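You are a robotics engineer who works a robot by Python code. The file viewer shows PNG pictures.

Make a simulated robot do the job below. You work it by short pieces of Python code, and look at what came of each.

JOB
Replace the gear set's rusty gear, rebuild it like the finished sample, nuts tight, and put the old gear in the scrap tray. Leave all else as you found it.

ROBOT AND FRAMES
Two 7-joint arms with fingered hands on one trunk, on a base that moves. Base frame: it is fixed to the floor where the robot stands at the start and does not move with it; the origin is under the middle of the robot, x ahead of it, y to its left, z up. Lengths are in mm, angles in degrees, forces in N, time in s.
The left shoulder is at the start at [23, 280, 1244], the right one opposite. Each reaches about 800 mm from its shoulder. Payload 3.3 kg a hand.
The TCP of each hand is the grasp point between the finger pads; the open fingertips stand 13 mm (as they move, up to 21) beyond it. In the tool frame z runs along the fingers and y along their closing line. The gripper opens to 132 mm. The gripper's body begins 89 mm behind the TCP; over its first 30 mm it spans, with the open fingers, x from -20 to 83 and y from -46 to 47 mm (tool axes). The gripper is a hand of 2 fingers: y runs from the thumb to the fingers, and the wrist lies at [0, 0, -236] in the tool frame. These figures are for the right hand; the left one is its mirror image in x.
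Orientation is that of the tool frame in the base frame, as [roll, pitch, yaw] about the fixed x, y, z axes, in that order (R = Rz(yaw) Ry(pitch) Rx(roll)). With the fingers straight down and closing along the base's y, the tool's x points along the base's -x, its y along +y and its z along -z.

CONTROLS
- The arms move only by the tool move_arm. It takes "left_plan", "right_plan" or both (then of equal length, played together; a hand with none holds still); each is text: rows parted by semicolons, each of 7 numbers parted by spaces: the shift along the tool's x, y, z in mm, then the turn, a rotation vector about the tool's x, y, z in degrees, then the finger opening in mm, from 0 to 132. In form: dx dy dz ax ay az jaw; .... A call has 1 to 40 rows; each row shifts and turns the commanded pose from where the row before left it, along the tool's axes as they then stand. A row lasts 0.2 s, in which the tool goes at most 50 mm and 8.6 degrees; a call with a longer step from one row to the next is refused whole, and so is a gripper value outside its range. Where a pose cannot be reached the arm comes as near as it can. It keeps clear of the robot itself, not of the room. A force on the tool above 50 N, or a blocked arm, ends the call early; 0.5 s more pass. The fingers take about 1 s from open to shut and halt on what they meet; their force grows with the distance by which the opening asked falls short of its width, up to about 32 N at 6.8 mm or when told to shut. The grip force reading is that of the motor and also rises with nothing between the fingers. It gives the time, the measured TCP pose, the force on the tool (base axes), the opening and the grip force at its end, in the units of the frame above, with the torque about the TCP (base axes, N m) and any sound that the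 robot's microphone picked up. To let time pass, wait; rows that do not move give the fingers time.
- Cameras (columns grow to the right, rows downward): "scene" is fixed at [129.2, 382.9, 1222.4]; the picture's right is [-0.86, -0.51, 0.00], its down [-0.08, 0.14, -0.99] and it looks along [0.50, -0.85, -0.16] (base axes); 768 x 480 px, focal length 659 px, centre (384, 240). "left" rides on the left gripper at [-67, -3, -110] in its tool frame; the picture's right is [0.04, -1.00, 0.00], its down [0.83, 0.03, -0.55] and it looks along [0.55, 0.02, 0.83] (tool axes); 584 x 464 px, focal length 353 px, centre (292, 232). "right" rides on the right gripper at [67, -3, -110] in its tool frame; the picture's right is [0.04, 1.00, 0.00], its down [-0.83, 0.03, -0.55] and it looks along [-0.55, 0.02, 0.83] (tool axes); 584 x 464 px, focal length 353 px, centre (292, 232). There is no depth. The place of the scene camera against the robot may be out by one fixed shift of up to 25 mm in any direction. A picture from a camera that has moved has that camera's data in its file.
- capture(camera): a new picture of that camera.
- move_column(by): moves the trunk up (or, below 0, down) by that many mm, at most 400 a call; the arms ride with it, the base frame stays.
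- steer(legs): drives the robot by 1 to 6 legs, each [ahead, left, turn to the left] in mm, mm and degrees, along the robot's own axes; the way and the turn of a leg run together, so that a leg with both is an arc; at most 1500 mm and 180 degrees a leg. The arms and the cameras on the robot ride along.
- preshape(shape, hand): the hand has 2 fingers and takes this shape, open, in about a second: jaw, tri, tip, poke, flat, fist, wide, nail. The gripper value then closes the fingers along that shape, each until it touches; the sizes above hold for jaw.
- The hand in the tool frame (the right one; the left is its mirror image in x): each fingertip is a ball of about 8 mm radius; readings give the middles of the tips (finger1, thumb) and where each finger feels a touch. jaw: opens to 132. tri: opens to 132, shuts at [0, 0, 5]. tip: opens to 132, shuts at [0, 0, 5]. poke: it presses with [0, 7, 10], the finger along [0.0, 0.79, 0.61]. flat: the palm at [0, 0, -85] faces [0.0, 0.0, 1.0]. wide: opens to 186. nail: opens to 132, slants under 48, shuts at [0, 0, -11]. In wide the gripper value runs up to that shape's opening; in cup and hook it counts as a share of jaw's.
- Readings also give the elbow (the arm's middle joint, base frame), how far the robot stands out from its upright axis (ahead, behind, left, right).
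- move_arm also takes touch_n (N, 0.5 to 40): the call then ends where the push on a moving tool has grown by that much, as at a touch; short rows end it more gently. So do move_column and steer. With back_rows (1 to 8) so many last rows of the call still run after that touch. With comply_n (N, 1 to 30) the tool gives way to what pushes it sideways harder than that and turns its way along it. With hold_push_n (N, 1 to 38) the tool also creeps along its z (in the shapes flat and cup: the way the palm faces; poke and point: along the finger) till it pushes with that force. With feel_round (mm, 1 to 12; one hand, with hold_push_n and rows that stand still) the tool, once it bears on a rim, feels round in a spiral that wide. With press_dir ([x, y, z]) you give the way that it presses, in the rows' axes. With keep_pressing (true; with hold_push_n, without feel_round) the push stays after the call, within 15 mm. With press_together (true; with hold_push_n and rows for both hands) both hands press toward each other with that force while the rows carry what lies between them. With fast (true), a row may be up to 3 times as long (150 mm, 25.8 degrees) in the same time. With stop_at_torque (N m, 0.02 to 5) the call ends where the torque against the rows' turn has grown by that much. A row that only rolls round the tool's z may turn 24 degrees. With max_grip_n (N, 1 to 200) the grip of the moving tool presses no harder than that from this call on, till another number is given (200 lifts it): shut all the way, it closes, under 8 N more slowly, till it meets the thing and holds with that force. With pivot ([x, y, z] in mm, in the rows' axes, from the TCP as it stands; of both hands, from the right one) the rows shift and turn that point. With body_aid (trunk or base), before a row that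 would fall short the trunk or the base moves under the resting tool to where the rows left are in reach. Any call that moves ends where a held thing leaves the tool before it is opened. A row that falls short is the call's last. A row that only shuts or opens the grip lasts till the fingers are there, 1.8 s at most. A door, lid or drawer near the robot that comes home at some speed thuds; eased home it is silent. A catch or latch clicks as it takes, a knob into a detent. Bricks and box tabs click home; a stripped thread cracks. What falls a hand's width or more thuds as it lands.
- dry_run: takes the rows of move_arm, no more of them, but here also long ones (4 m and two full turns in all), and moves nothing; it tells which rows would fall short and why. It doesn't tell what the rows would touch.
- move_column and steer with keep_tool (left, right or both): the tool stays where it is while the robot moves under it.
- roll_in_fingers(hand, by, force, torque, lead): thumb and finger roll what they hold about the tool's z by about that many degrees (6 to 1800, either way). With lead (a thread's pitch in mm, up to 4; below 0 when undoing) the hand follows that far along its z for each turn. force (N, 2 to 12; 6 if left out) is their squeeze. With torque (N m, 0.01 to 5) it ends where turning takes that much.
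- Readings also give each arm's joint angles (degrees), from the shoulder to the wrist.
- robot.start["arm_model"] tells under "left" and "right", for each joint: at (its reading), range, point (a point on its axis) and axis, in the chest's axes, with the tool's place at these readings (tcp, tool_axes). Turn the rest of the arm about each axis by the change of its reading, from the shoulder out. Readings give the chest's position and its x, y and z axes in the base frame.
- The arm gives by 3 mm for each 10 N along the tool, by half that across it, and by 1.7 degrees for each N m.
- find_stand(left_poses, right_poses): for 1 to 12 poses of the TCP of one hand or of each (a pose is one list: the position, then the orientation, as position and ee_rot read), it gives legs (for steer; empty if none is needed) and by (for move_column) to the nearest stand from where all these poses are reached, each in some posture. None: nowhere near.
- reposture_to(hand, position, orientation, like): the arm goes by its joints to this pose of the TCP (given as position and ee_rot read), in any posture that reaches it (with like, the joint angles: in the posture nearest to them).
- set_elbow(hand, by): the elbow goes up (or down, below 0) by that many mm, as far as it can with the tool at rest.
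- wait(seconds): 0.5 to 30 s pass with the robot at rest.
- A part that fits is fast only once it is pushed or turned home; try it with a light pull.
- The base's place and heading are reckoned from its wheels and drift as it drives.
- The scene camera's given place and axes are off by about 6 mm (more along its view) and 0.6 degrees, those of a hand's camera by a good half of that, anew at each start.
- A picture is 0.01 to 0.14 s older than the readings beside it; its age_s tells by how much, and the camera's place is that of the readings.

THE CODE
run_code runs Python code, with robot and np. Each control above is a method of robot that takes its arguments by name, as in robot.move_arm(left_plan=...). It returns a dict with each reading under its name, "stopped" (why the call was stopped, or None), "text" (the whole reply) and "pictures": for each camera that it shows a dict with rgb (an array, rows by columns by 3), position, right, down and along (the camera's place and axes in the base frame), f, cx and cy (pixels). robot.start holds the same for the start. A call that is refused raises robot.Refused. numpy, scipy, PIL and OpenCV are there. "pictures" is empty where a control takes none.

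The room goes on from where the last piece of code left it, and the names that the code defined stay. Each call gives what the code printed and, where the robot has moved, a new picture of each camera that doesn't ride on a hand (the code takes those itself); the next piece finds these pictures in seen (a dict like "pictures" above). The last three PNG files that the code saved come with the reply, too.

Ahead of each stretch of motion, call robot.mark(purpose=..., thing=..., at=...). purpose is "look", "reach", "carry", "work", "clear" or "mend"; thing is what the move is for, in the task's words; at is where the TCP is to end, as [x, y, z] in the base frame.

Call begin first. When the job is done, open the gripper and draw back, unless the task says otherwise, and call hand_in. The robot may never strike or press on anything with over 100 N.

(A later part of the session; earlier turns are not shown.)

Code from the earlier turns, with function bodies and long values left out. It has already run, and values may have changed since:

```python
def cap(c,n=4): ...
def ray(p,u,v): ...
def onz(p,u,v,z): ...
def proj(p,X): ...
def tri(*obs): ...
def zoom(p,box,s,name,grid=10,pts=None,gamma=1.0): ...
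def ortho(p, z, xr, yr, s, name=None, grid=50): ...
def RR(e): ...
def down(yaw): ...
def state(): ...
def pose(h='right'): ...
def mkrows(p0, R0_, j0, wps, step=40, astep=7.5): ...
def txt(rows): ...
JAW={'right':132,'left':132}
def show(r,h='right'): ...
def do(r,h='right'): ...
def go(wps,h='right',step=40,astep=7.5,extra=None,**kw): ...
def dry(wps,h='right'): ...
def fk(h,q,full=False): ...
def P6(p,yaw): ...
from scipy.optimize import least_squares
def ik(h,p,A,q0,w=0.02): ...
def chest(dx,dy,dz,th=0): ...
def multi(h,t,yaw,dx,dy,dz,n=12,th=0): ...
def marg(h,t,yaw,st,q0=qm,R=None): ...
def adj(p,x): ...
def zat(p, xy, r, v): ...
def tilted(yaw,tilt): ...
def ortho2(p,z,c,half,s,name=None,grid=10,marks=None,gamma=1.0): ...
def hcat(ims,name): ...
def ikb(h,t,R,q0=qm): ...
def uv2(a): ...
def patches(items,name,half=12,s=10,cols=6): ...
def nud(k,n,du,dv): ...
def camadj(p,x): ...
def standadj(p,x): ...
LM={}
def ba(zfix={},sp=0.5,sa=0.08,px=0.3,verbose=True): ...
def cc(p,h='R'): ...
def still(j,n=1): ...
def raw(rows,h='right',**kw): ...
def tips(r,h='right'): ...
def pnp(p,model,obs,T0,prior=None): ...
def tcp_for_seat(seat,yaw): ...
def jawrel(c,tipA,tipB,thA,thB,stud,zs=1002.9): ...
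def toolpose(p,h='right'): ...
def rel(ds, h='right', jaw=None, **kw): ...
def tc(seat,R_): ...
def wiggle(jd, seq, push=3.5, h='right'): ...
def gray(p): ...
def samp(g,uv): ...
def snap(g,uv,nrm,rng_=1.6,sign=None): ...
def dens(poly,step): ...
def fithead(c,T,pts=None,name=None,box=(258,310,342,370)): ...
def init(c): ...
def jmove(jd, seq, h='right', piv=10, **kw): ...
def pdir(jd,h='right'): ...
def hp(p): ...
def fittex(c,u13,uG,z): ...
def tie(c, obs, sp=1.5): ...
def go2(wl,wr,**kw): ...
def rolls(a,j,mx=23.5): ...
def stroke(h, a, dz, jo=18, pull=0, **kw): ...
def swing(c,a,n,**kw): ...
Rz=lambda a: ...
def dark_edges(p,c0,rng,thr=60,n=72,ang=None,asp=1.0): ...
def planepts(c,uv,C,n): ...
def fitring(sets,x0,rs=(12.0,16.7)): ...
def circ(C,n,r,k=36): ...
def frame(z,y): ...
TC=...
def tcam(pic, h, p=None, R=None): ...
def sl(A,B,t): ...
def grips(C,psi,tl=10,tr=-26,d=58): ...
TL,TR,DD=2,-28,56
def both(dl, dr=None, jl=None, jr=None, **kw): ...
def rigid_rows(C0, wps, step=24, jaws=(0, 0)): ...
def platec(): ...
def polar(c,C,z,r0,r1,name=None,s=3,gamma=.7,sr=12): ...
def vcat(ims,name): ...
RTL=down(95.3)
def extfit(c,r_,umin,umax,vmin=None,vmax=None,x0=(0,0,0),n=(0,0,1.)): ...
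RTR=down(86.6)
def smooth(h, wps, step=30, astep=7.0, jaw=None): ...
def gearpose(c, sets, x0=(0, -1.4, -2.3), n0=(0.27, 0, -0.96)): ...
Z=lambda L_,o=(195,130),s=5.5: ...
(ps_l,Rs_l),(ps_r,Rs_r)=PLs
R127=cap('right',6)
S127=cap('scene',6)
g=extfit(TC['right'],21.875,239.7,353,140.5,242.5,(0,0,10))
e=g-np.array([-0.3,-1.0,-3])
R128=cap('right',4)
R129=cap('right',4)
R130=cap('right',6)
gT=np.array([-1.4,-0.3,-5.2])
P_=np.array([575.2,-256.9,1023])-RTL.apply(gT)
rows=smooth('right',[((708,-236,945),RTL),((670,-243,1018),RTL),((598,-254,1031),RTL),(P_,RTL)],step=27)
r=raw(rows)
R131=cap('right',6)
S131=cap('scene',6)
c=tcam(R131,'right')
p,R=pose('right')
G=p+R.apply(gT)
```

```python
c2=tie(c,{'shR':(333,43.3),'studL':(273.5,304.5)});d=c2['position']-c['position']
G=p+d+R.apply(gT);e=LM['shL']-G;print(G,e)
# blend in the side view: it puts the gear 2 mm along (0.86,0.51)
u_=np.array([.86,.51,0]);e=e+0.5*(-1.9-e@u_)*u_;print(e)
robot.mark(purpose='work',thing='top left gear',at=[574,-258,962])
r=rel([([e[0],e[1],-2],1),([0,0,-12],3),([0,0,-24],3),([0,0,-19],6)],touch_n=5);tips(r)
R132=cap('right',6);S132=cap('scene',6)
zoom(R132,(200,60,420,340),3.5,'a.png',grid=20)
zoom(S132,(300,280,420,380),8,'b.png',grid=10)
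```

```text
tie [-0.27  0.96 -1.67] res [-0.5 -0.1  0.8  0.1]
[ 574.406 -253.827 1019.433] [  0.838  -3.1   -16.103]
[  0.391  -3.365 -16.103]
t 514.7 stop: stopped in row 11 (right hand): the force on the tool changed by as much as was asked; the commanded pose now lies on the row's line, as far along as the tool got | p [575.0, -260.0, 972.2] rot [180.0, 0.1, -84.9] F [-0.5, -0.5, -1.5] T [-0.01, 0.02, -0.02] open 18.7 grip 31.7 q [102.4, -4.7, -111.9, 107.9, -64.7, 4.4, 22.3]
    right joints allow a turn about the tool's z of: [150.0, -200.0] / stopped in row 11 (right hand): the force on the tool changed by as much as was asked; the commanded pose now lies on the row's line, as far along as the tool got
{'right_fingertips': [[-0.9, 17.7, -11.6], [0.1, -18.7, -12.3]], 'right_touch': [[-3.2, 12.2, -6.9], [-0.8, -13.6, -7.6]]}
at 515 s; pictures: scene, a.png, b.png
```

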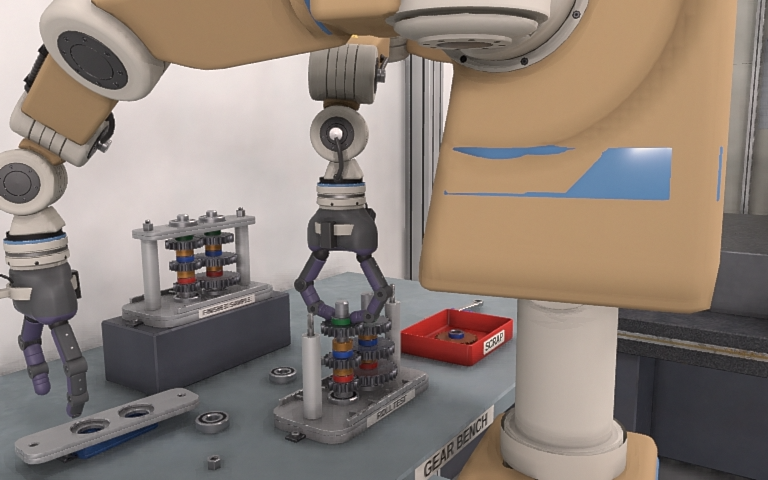

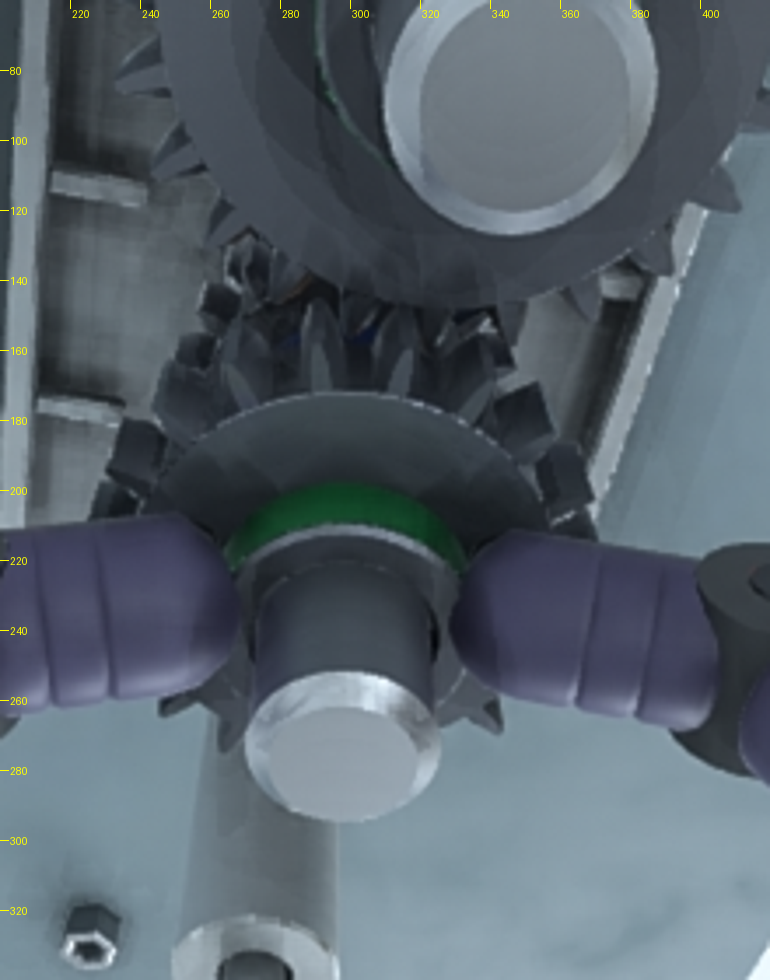

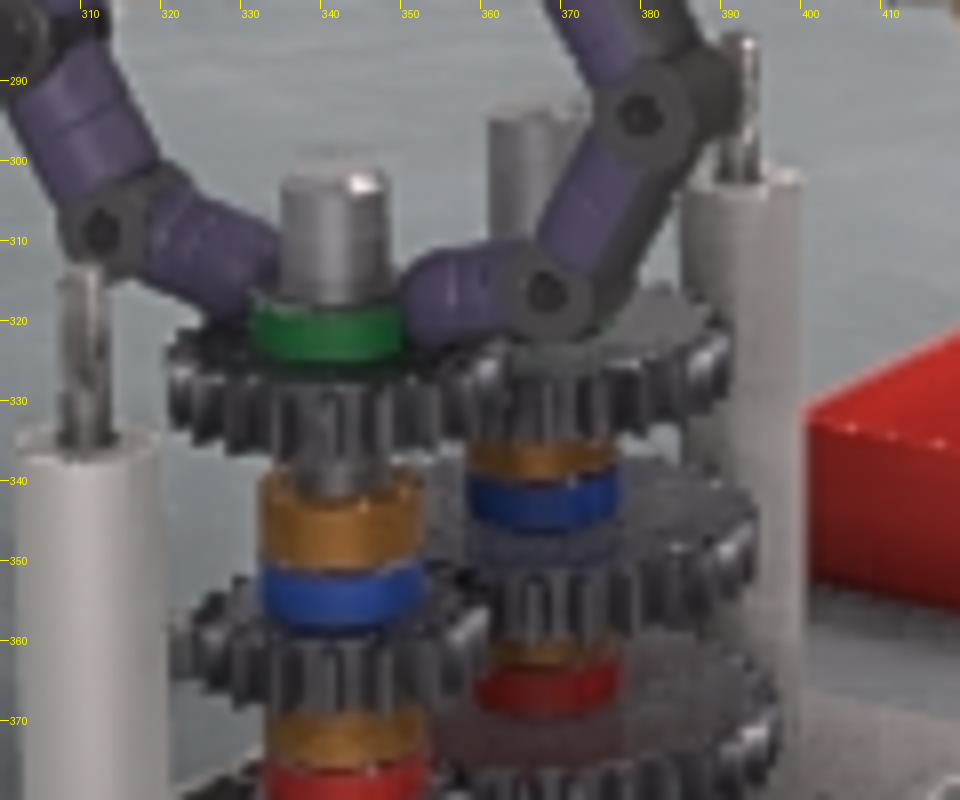

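```python
r=rel([([0,1.4,0],1),([0,0,-13],6)],touch_n=4);tips(r)
R133=cap('right',6);S133=cap('scene',6)
zoom(R133,(200,60,420,340),3.5,'a.png',grid=20,gamma=.7)
zoom(S133,(300,280,420,380),8,'b.png',grid=10)
```

```text
t 515.9 stop: stopped in row 4 (right hand): the force on the tool changed by as much as was asked; the commanded pose now lies on the row's line, as far along as the tool got | p [575.8, -259.0, 973.1] rot [180.0, 0.1, -84.9] F [-0.3, -0.4, -0.9] T [-0.01, 0.02, -0.03] open 18.7 grip 32.1 q [102.3, -4.8, -111.9, 107.6, -64.7, 4.4, 22.1]
    right joints allow a turn about the tool's z of: [150.0, -190.0] / stopped in row 4 (right hand): the force on the tool changed by as much as was asked; the commanded pose now lies on the row's line, as far along as the tool got
{'right_fingertips': [[-0.9, 17.7, -11.6], [0.1, -18.7, -12.3]], 'right_touch': [[-3.9, 12.3, -6.9], [-1.1, -13.1, -7.7]]}
at 516 s; pictures: scene, a.png, b.png
```

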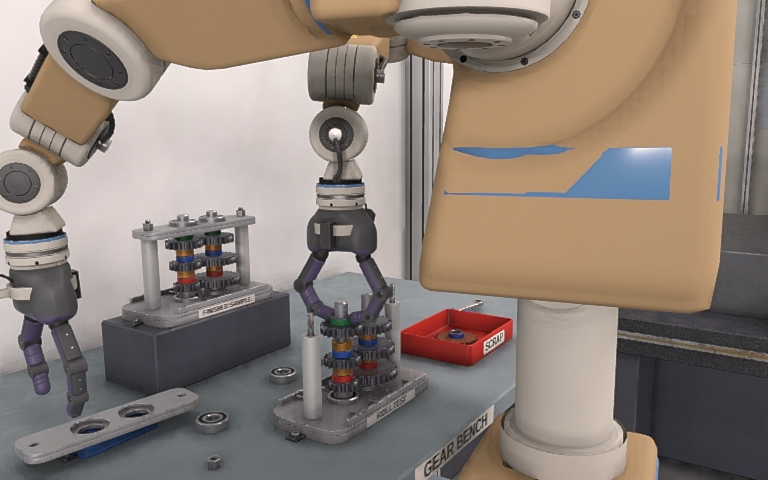

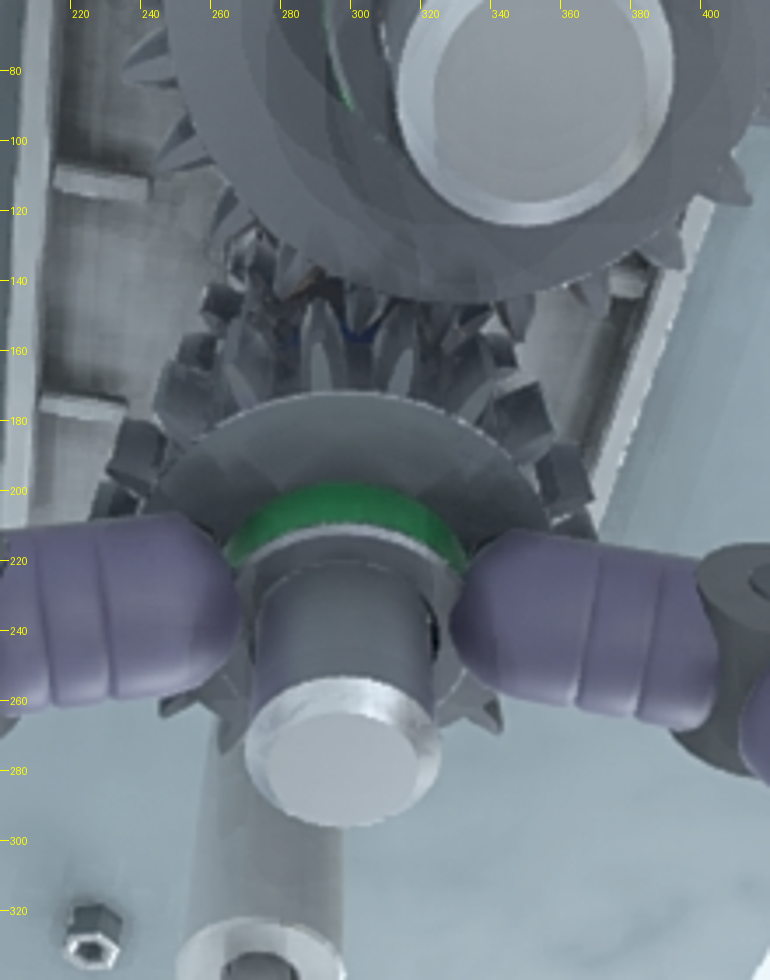

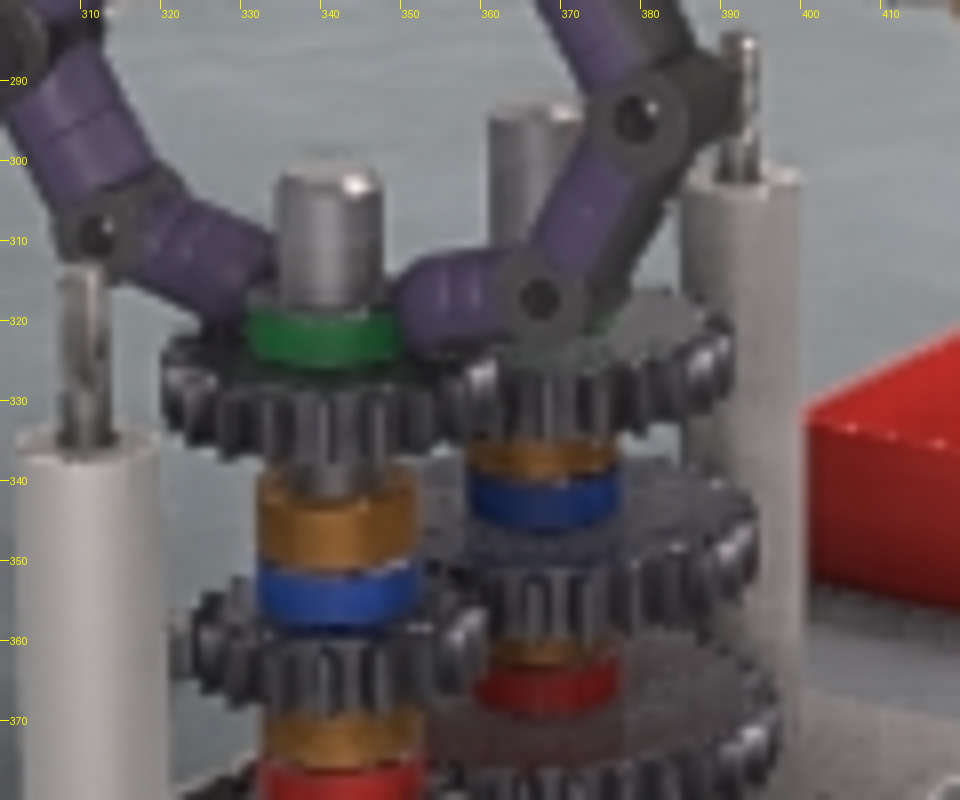

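```python
p,R=pose('right');dx=R.inv().apply([-0.8,0,0])
rows=[list(dx)+[0,0,-1.5,0],[0,0,0,0,0,-1.5,0]]+still(0,2)+[[0,0,0,0,0,1.5,0]]*4+still(0,1)+[[0,0,0,0,0,-1.5,0]]*2+still(0,2)
r=raw(rows,hold_push_n=3);tips(r)
R134=cap('right',6);S134=cap('scene',6)
zoom(R134,(200,60,420,340),3.5,'a.png',grid=20,gamma=.7)
zoom(S134,(300,280,420,380),8,'b.png',grid=10)
```

```text
t 518.7 stop: None | p [576.1, -259.8, 961.8] rot [-180.0, 0.1, -85.1] F [0.5, -0.4, 4.0] T [0.03, 0.05, -0.02] open 19.2 grip 32.5 q [100.6, -5.1, -112.8, 106.9, -64.4, 2.9, 21.9]
    right joints allow a turn about the tool's z of: [150.0, -180.0]
{'right_fingertips': [[-0.9, 17.7, -11.6], [0.1, -18.7, -12.3]], 'right_touch': [[-3.9, 12.4, -7.1], [-0.6, -12.9, -7.4]]}
at 519 s; pictures: scene, a.png, b.png
```

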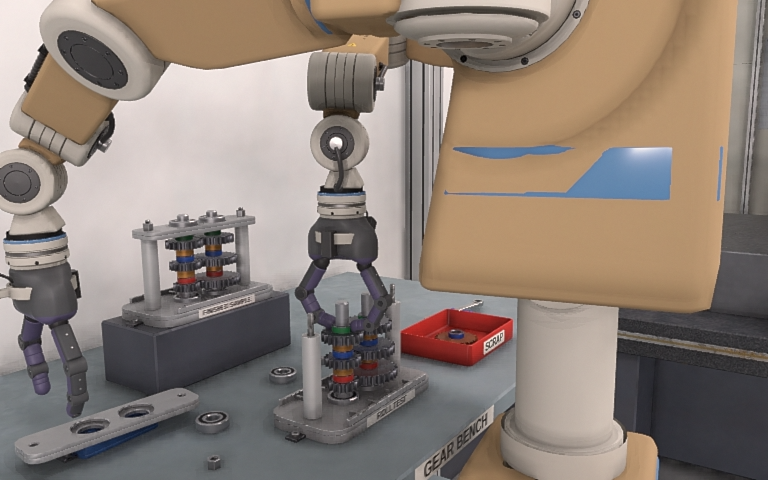

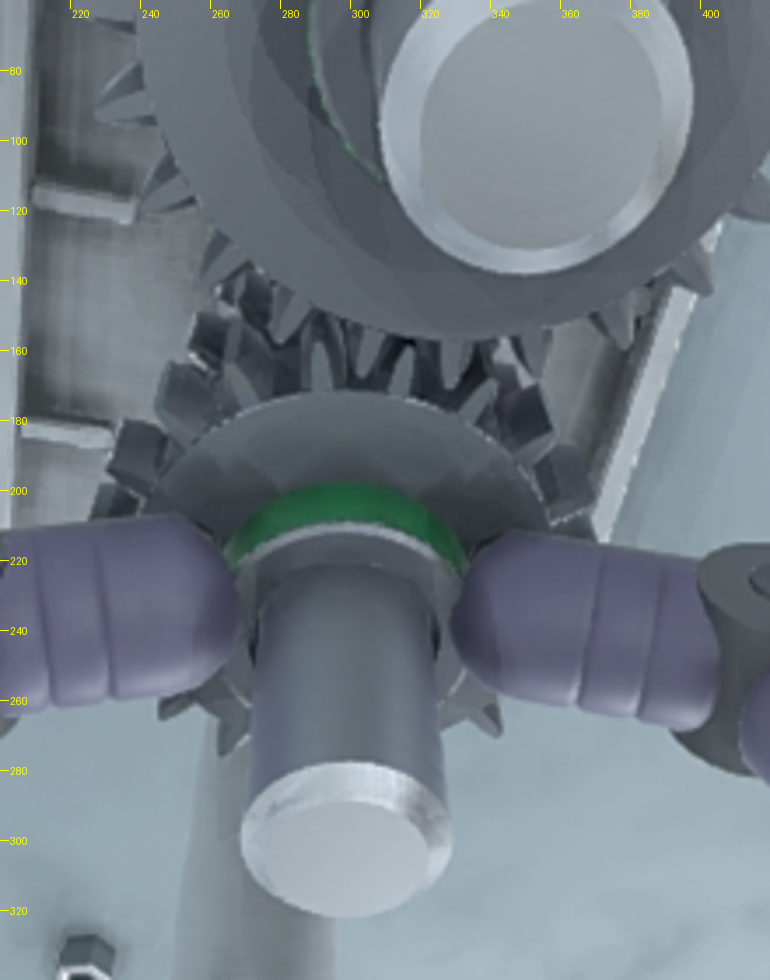

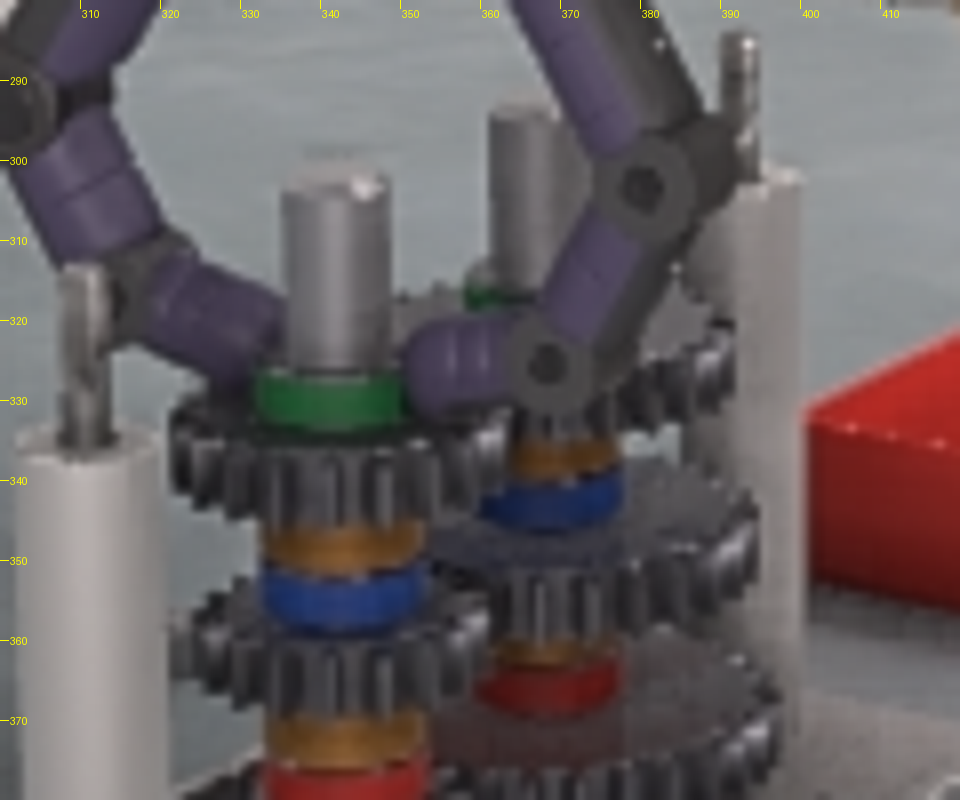

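```python
robot.mark(purpose='clear',thing='top left gear',at=[600,-250,1030])
r=raw(still(40,2))
p,R=pose('right')
r=raw(smooth('right',[(p+[0,0.5,30],RTL,40),(p+[0,1,56],RTL,42),((610,-245,1032),tilted(92,-6),60)],step=30))
r=robot.preshape(shape='jaw',hand='right');do(r);JAW['right']=132
r=robot.preshape(shape='jaw',hand='left');do(r,'left');JAW['left']=132
robot.mark(purpose='reach',thing='top plate',at=ps_r.round(1).tolist())
pr=ps_r-36*Rs_r.apply([0,0,1]);pl=ps_l-32*Rs_l.apply([0,0,1])
b=smooth('right',[((670,-200,1020),tilted(86,-16),84),((730,-150,965),tilted(80,-25),72),(pr,Rs_r,70)],step=30)
a=mkrows(*pose('left'),132,[(pl,Rs_l,70,3)]);a=still(132,len(b)-len(a)-2)+a+still(70,2)
r=robot.move_arm(left_plan=txt(a),right_plan=txt(b));JAW['left']=JAW['right']=70;do(r,'left');show(r,'right')
L135=cap('left',6);R135=cap('right',6);S135=cap('scene',6)
zoom(L135,(160,0,440,400),2.6,'a.png',grid=20);zoom(R135,(160,0,440,400),2.6,'b.png',grid=20);zoom(S135,(280,270,440,420),6,'c.png',grid=10)
```

```text
t 520.5 stop: None | p [576.2, -259.9, 961.9] rot [-180.0, 0.1, -85.1] F [0.1, -0.3, 0.6] T [0.04, 0.02, 0.01] open 41.3 grip 0.1 q [100.7, -5.1, -112.7, 106.9, -64.5, 3.0, 21.9]
    right joints allow a turn about the tool's z of: [150.0, -180.0]
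t 522.2 stop: None | p [609.6, -243.5, 1032.7] rot [-179.7, 6.0, -87.8] F [0.5, 0.1, 0.6] T [-0.02, 0.03, 0.0] open 58.6 grip 0.1 q [107.6, 1.8, -105.3, 106.1, -65.5, 10.2, 19.1]
    right joints allow a turn about the tool's z of: [160.0, -200.0]
t 523.1 stop: None | p [609.5, -243.4, 1032.6] rot [-179.5, 5.9, -87.7] F [-0.4, 0.5, -0.7] T [0.04, -0.04, 0.03] open 125.2 grip 0.1 q [107.6, 1.8, -105.3, 106.2, -65.5, 10.1, 19.2]
t 524.1 stop: None | p [778.3, -3.0, 930.4] rot [179.9, -2.3, -101.9] F [0.5, 0.2, 0.0] T [0.04, -0.02, 0.02] open 127.0 grip 0.1 q [91.4, -1.8, -134.7, 40.1, -56.7, 35.2, -56.1]
t 527.2 stop: None | p [773.7, -6.2, 918.4] rot [180.0, -2.3, -101.9] F [0.2, 0.9, -0.3] T [-0.01, 0.02, -0.02] open 69.7 grip 0.0 q [90.3, -0.8, -133.2, 42.1, -56.1, 32.2, -55.4]
    left joints allow a turn about the tool's z of: [130.0, -250.0] / right joints allow a turn about the tool's z of: [240.0, -200.0]
t 527.2 stop: None | p [745.4, -130.4, 915.5] rot [179.7, 27.9, -102.1] F [-0.1, 0.3, 0.2] T [0.01, 0.02, -0.01] open 70.1 grip 0.1 q [82.3, -6.1, -112.8, 57.4, -39.1, 6.9, -2.9]
    left joints allow a turn about the tool's z of: [130.0, -250.0] / right joints allow a turn about the tool's z of: [240.0, -200.0]
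at 527 s; pictures: scene, a.png, b.png, c.png
```

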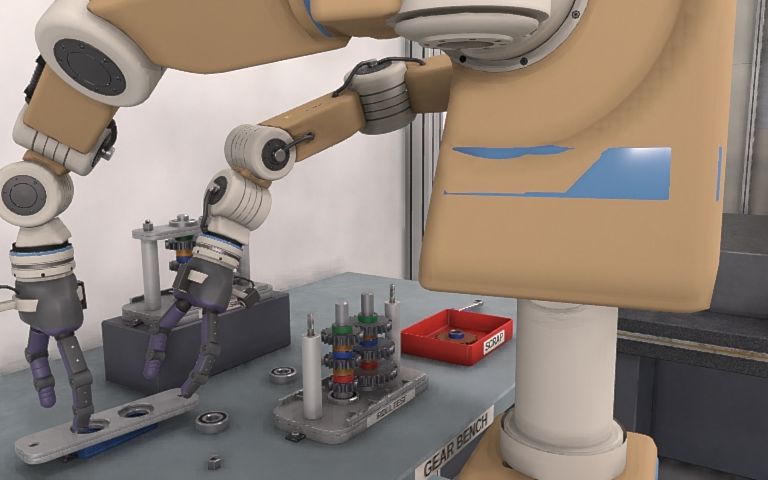

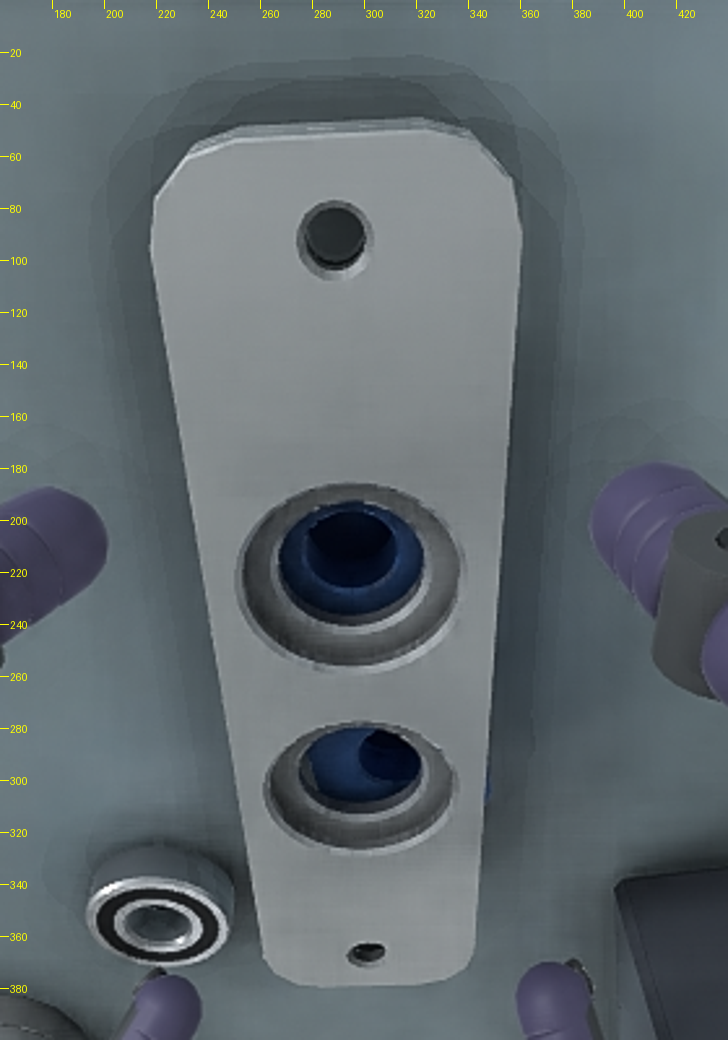

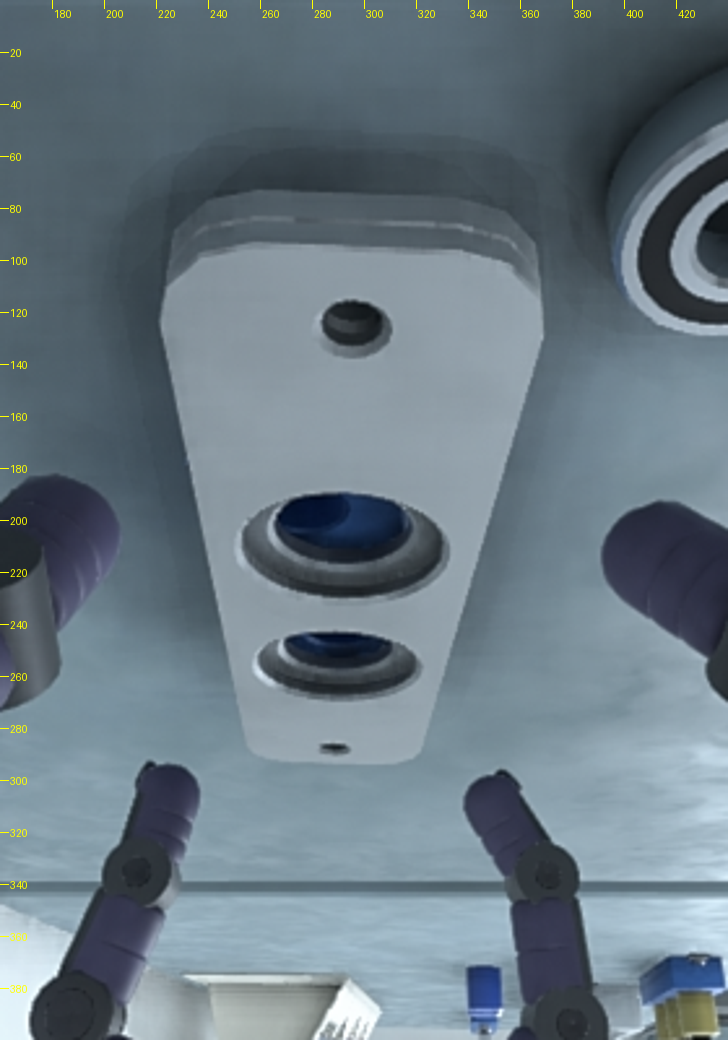

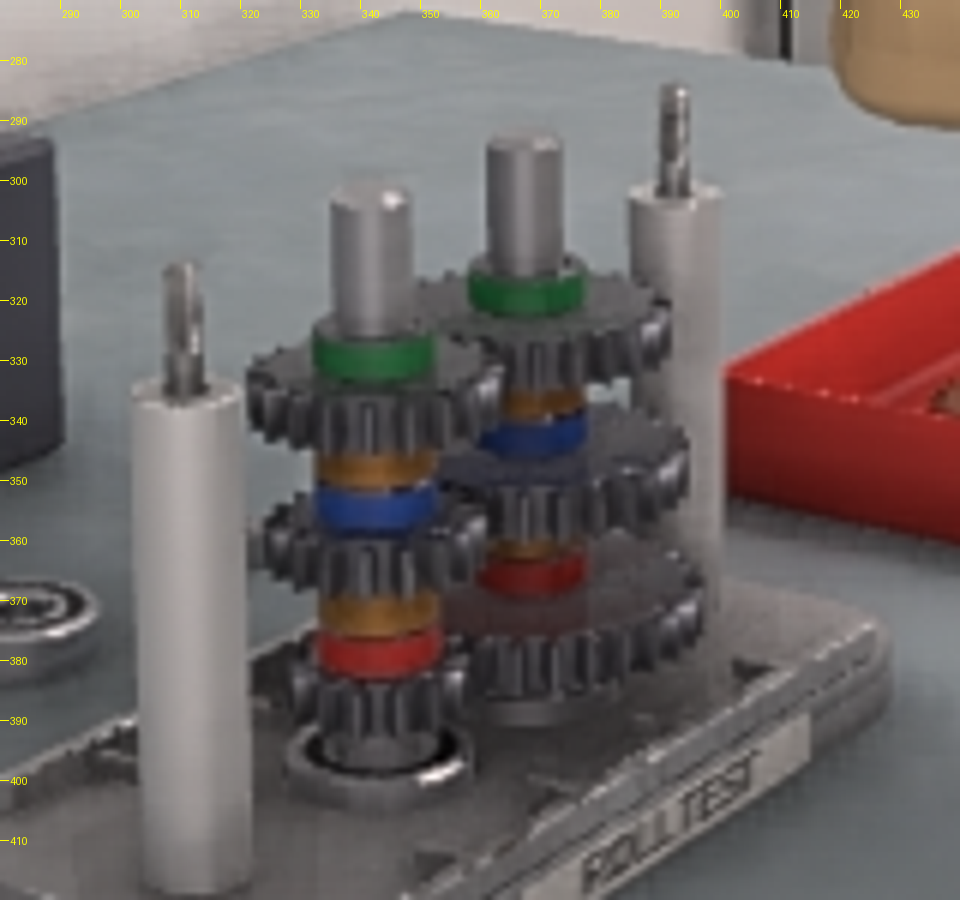

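```python
def platefit(c,obs,x0,z=None):
    # obs: {along offset: bbox centre}; returns centre of the top face and heading
    def f(x):
        u=np.array([np.cos(x[3]),np.sin(x[3]),0]);res=[]
        for a_,uv in obs.items():
            E=proj(c,circ(x[:3]+a_*u,np.array([0,0,1.]),21.7 if abs(a_)<50 else 5.6,180));res+=list((E.min(0)+E.max(0))/2-uv)
        return res
    s=least_squares(f,np.r_[x0[:3],np.radians(x0[3])],x_scale=[1,1,1,.01],diff_step=1e-6)
    print('plate',s.x[:3].round(1),np.degrees(s.x[3]).round(2),'res',np.round(s.fun,1));return s.x[:3],np.degrees(s.x[3])
Zs=lambda q,o=(160,0),s=2.6: np.array(q)/s+o
CL_,psL=platefit(tcam(L135,'left'),{88.1:Zs((335,240)),27.5:Zs((351,577.5)),-27.5:Zs((360.5,787)),-88.1:Zs((366.5,955.5))},(762,-57,885,78))
CR_,psR=platefit(tcam(R135,'right'),{-88.1:Zs((353,329)),-27.5:Zs((342.5,546.5)),27.5:Zs((337.5,665.5)),88.1:Zs((334.5,749.5))},(762,-57,885,78))
```

```text
plate [763.3 -59.6 886.8] 78.12 res [ 0.1 -0.1 -0.1  0.2 -0.2  0.3  0.2 -0.4]
plate [762.5 -61.  887.1] 78.3 res [-0.1 -0.2  0.2  0.6  0.1 -0.1 -0.2 -0.4]
at 527 s; pictures: none, as the robot has not moved
```

```python
(tl_,Gl2),_=grips(CL_-[0,0,4.7],78.2,TL,TR,DD);_,(tr_,Gr2)=grips(CR_-[0,0,4.7],78.2,TL,TR,DD)
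tl_=tl_-Gl2.apply([-1,-0.8,0]);tr_=tr_-Gr2.apply([0.3,0.3,0]);print(tl_,tr_)
wl=[(tl_-10*Gl2.apply([0,0,1]),Gl2,66,12),(tl_,Gl2,62,6)]
wr=[(tr_-10*Gr2.apply([0,0,1]),Gr2,66,13),(tr_,Gr2,62,6)]
r=go2(wl,wr)
L136=cap('left');R136=cap('right')
zoom(R136,(100,60,484,340),2.5,'a.png',grid=20)
zoom(L136,(100,60,484,340),2.5,'b.png',grid=20)
```

```text
[773.763  -5.466 887.116] [ 750.889 -117.906  886.975]
t 528.5 stop: None | p [774.5, -4.1, 887.1] rot [-179.7, -2.0, -101.9] F [-0.5, -0.5, 0.3] T [-0.02, 0.0, 0.04] open 61.6 grip 0.0 q [85.2, -3.5, -136.9, 35.3, -52.6, 33.9, -55.5]
    left joints allow a turn about the tool's z of: [120.0, -240.0] / right joints allow a turn about the tool's z of: [230.0, -190.0]
t 528.5 stop: None | p [750.2, -114.9, 888.9] rot [179.6, 27.9, -102.0] F [-1.1, 0.1, -0.1] T [0.0, -0.01, 0.01] open 61.9 grip 0.0 q [77.9, -12.2, -115.8, 44.6, -36.9, 11.5, -6.0]
    left joints allow a turn about the tool's z of: [120.0, -240.0] / right joints allow a turn about the tool's z of: [230.0, -190.0]
at 528 s; pictures: scene, a.png, b.png
```

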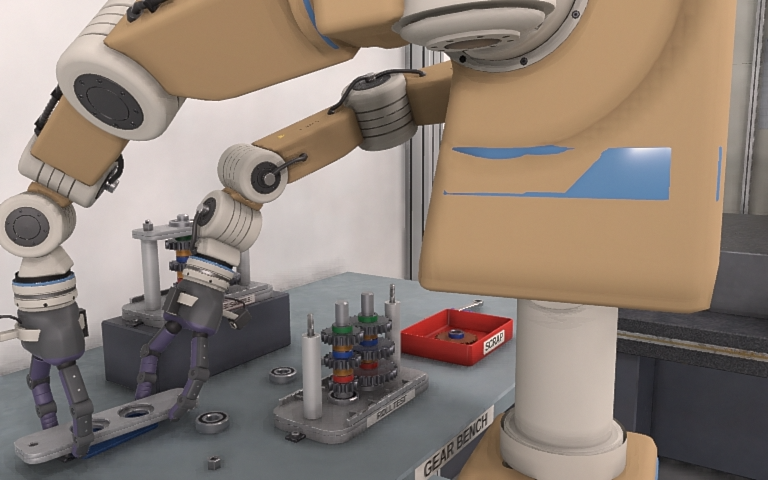

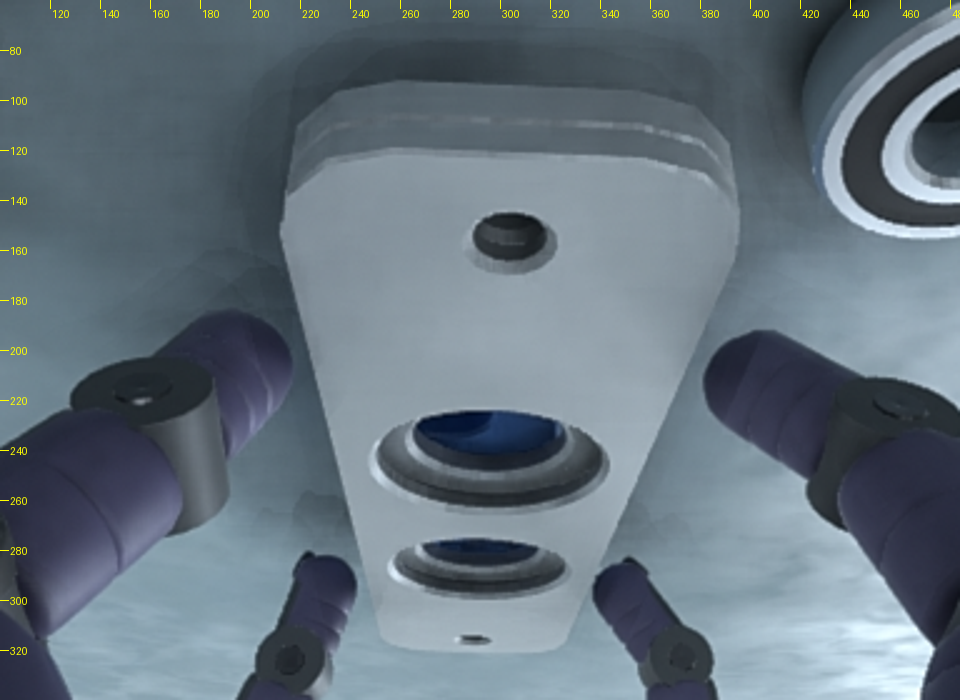

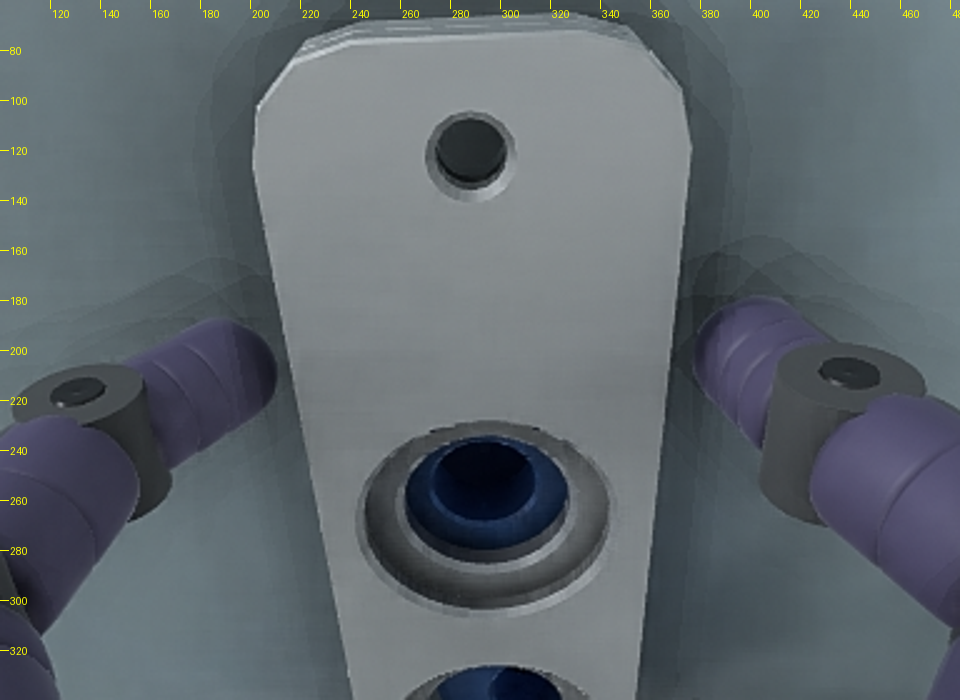

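```python
a=still(62,1)+still(0,3);b=[[0.3,0,3.0,0,0,0,58]]+still(0,3)
r=robot.move_arm(left_plan=txt(a),right_plan=txt(b),max_grip_n=200);JAW['left']=JAW['right']=0;do(r,'left');show(r,'right');tips(r,'left');tips(r,'right')
robot.mark(purpose='carry',thing='top plate',at=[576.5,-229,989])
if 45<r['left_opening']<52 and 45<r['right_opening']<52:
    r=both([([0,0,14],3)])
L137=cap('left',6);R137=cap('right',6)
zoom(R137,(160,0,440,440),2.4,'a.png',grid=20)
zoom(L137,(160,0,440,440),2.4,'b.png',grid=20)
```

```text
t 530.5 stop: None | p [774.4, -4.2, 886.6] rot [-179.8, -2.0, -102.0] F [-0.2, -0.6, -0.1] T [-0.04, 0.03, 0.0] open 48.1 grip 32.4 q [85.1, -3.5, -136.9, 35.3, -52.6, 33.9, -55.5]
    left joints allow a turn about the tool's z of: [120.0, -240.0] / right joints allow a turn about the tool's z of: [220.0, -190.0]
t 530.5 stop: None | p [749.5, -114.8, 885.6] rot [179.7, 27.9, -102.0] F [1.3, -0.4, 0.3] T [0.0, -0.03, 0.01] open 47.5 grip 31.6 q [77.4, -12.6, -116.1, 43.8, -36.6, 11.5, -6.2]
    left joints allow a turn about the tool's z of: [120.0, -240.0] / right joints allow a turn about the tool's z of: [220.0, -190.0]
{'left_fingertips': [[-0.6, 33.4, 5.8], [-0.1, -31.2, 4.1]], 'left_touch': [[-0.3, 28.3, 5.0], [0.1, -26.0, 4.2]]}
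{'right_fingertips': [[0.1, 32.2, 4.8], [-0.3, -32.7, 4.3]], 'right_touch': [[0.4, 27.3, 5.0], [0.7, -27.5, 3.7]]}
t 531.7 stop: None | p [774.1, -5.0, 900.2] rot [-179.7, -2.0, -102.0] F [0.1, -2.3, -1.0] T [0.0, 0.02, -0.01] open 48.1 grip 32.4 q [87.7, -1.7, -134.5, 39.5, -54.4, 32.0, -55.5]
    left joints allow a turn about the tool's z of: [130.0, -240.0] / right joints allow a turn about the tool's z of: [240.0, -190.0]
t 531.7 stop: None | p [749.6, -115.3, 899.5] rot [179.6, 27.9, -102.1] F [0.3, 1.8, -0.9] T [0.01, 0.01, 0.03] open 47.5 grip 31.7 q [79.3, -11.3, -114.6, 47.2, -38.0, 10.4, -5.3]
    left joints allow a turn about the tool's z of: [130.0, -240.0] / right joints allow a turn about the tool's z of: [240.0, -190.0]
{'left_fingertips': [[-0.6, 33.4, 5.8], [-0.1, -31.2, 4.1]], 'left_touch': [[-0.1, 27.9, 5.7], [-0.4, -26.6, 3.7]]}
{'right_fingertips': [[0.1, 32.2, 4.8], [-0.3, -32.7, 4.3]], 'right_touch': [[-0.1, 26.8, 5.6], [0.0, -26.6, 5.0]]}
at 532 s; pictures: scene, a.png, b.png
```

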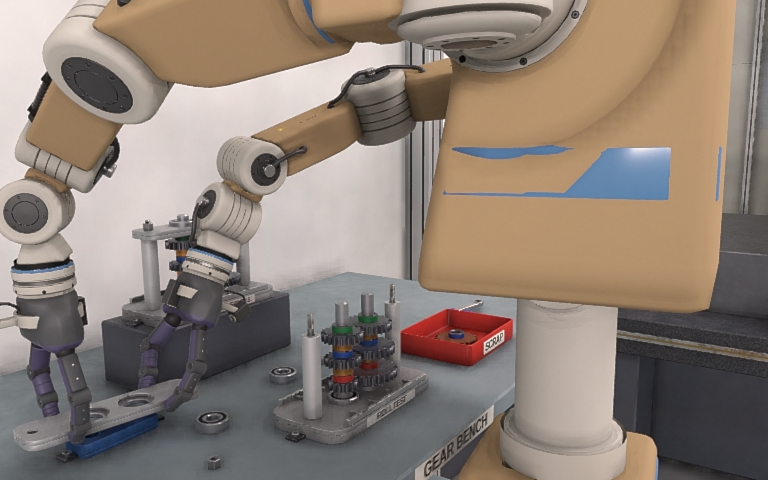

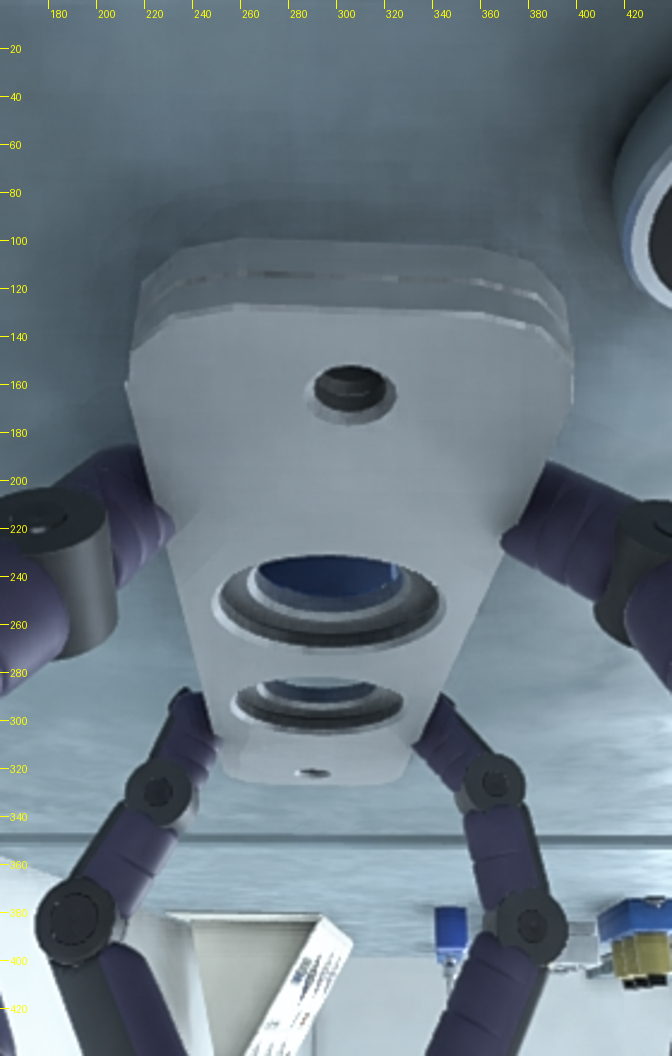

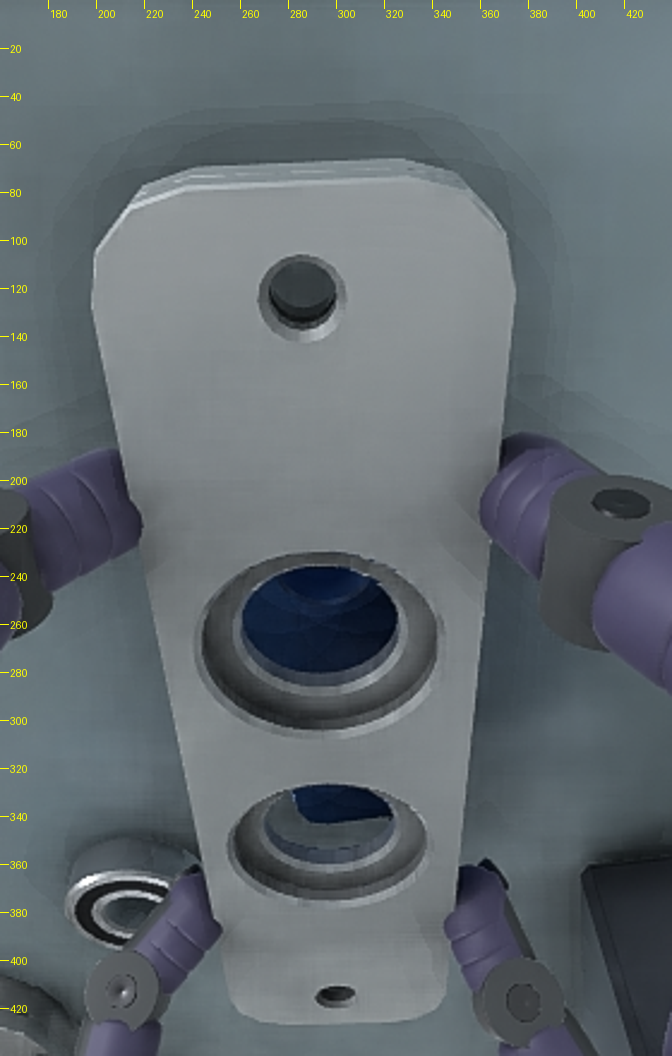

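```python
C0=platec();print(C0)
a,b=rigid_rows(C0,[((758,-64,930),0.2),((728,-125,990),2.7),((655,-235,1028),6.7),((590,-277,1027),8.4),((573,-283.7,1022),8.7)])
r=robot.move_arm(left_plan=txt(a),right_plan=txt(b));do(r,'left');show(r,'right');print(platec())
L138=cap('left',6);R138=cap('right',6);S138=cap('scene',6)
zoom(R138,(180,0,420,340),3,'a.png',grid=20)
zoom(L138,(180,0,420,440),2.5,'b.png',grid=20)
zoom(S138,(285,250,415,345),8,'c.png',grid=10)
```

```text
[762.073 -59.091 895.142]
t 535.5 stop: None | p [575.8, -229.2, 1028.4] rot [-179.8, -2.1, -93.4] F [-0.4, -1.1, -2.0] T [0.0, 0.03, 0.0] open 48.0 grip 31.9 q [105.8, -11.8, -101.4, 96.5, -71.6, 12.7, 9.6]
    left joints allow a turn about the tool's z of: [120.0, -160.0] / right joints allow a turn about the tool's z of: [160.0, -180.0]
t 535.5 stop: None | p [568.3, -343.3, 1026.4] rot [179.7, 27.9, -93.2] F [-0.2, 1.3, -1.4] T [0.0, -0.02, -0.08] open 47.5 grip 31.4 q [101.3, 44.1, -109.1, 141.2, -49.4, -10.0, 11.2]
    left joints allow a turn about the tool's z of: [120.0, -160.0] / right joints allow a turn about the tool's z of: [160.0, -180.0]
[ 572.106 -285.173 1022.692]
at 535 s; pictures: scene, a.png, b.png, c.png
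```

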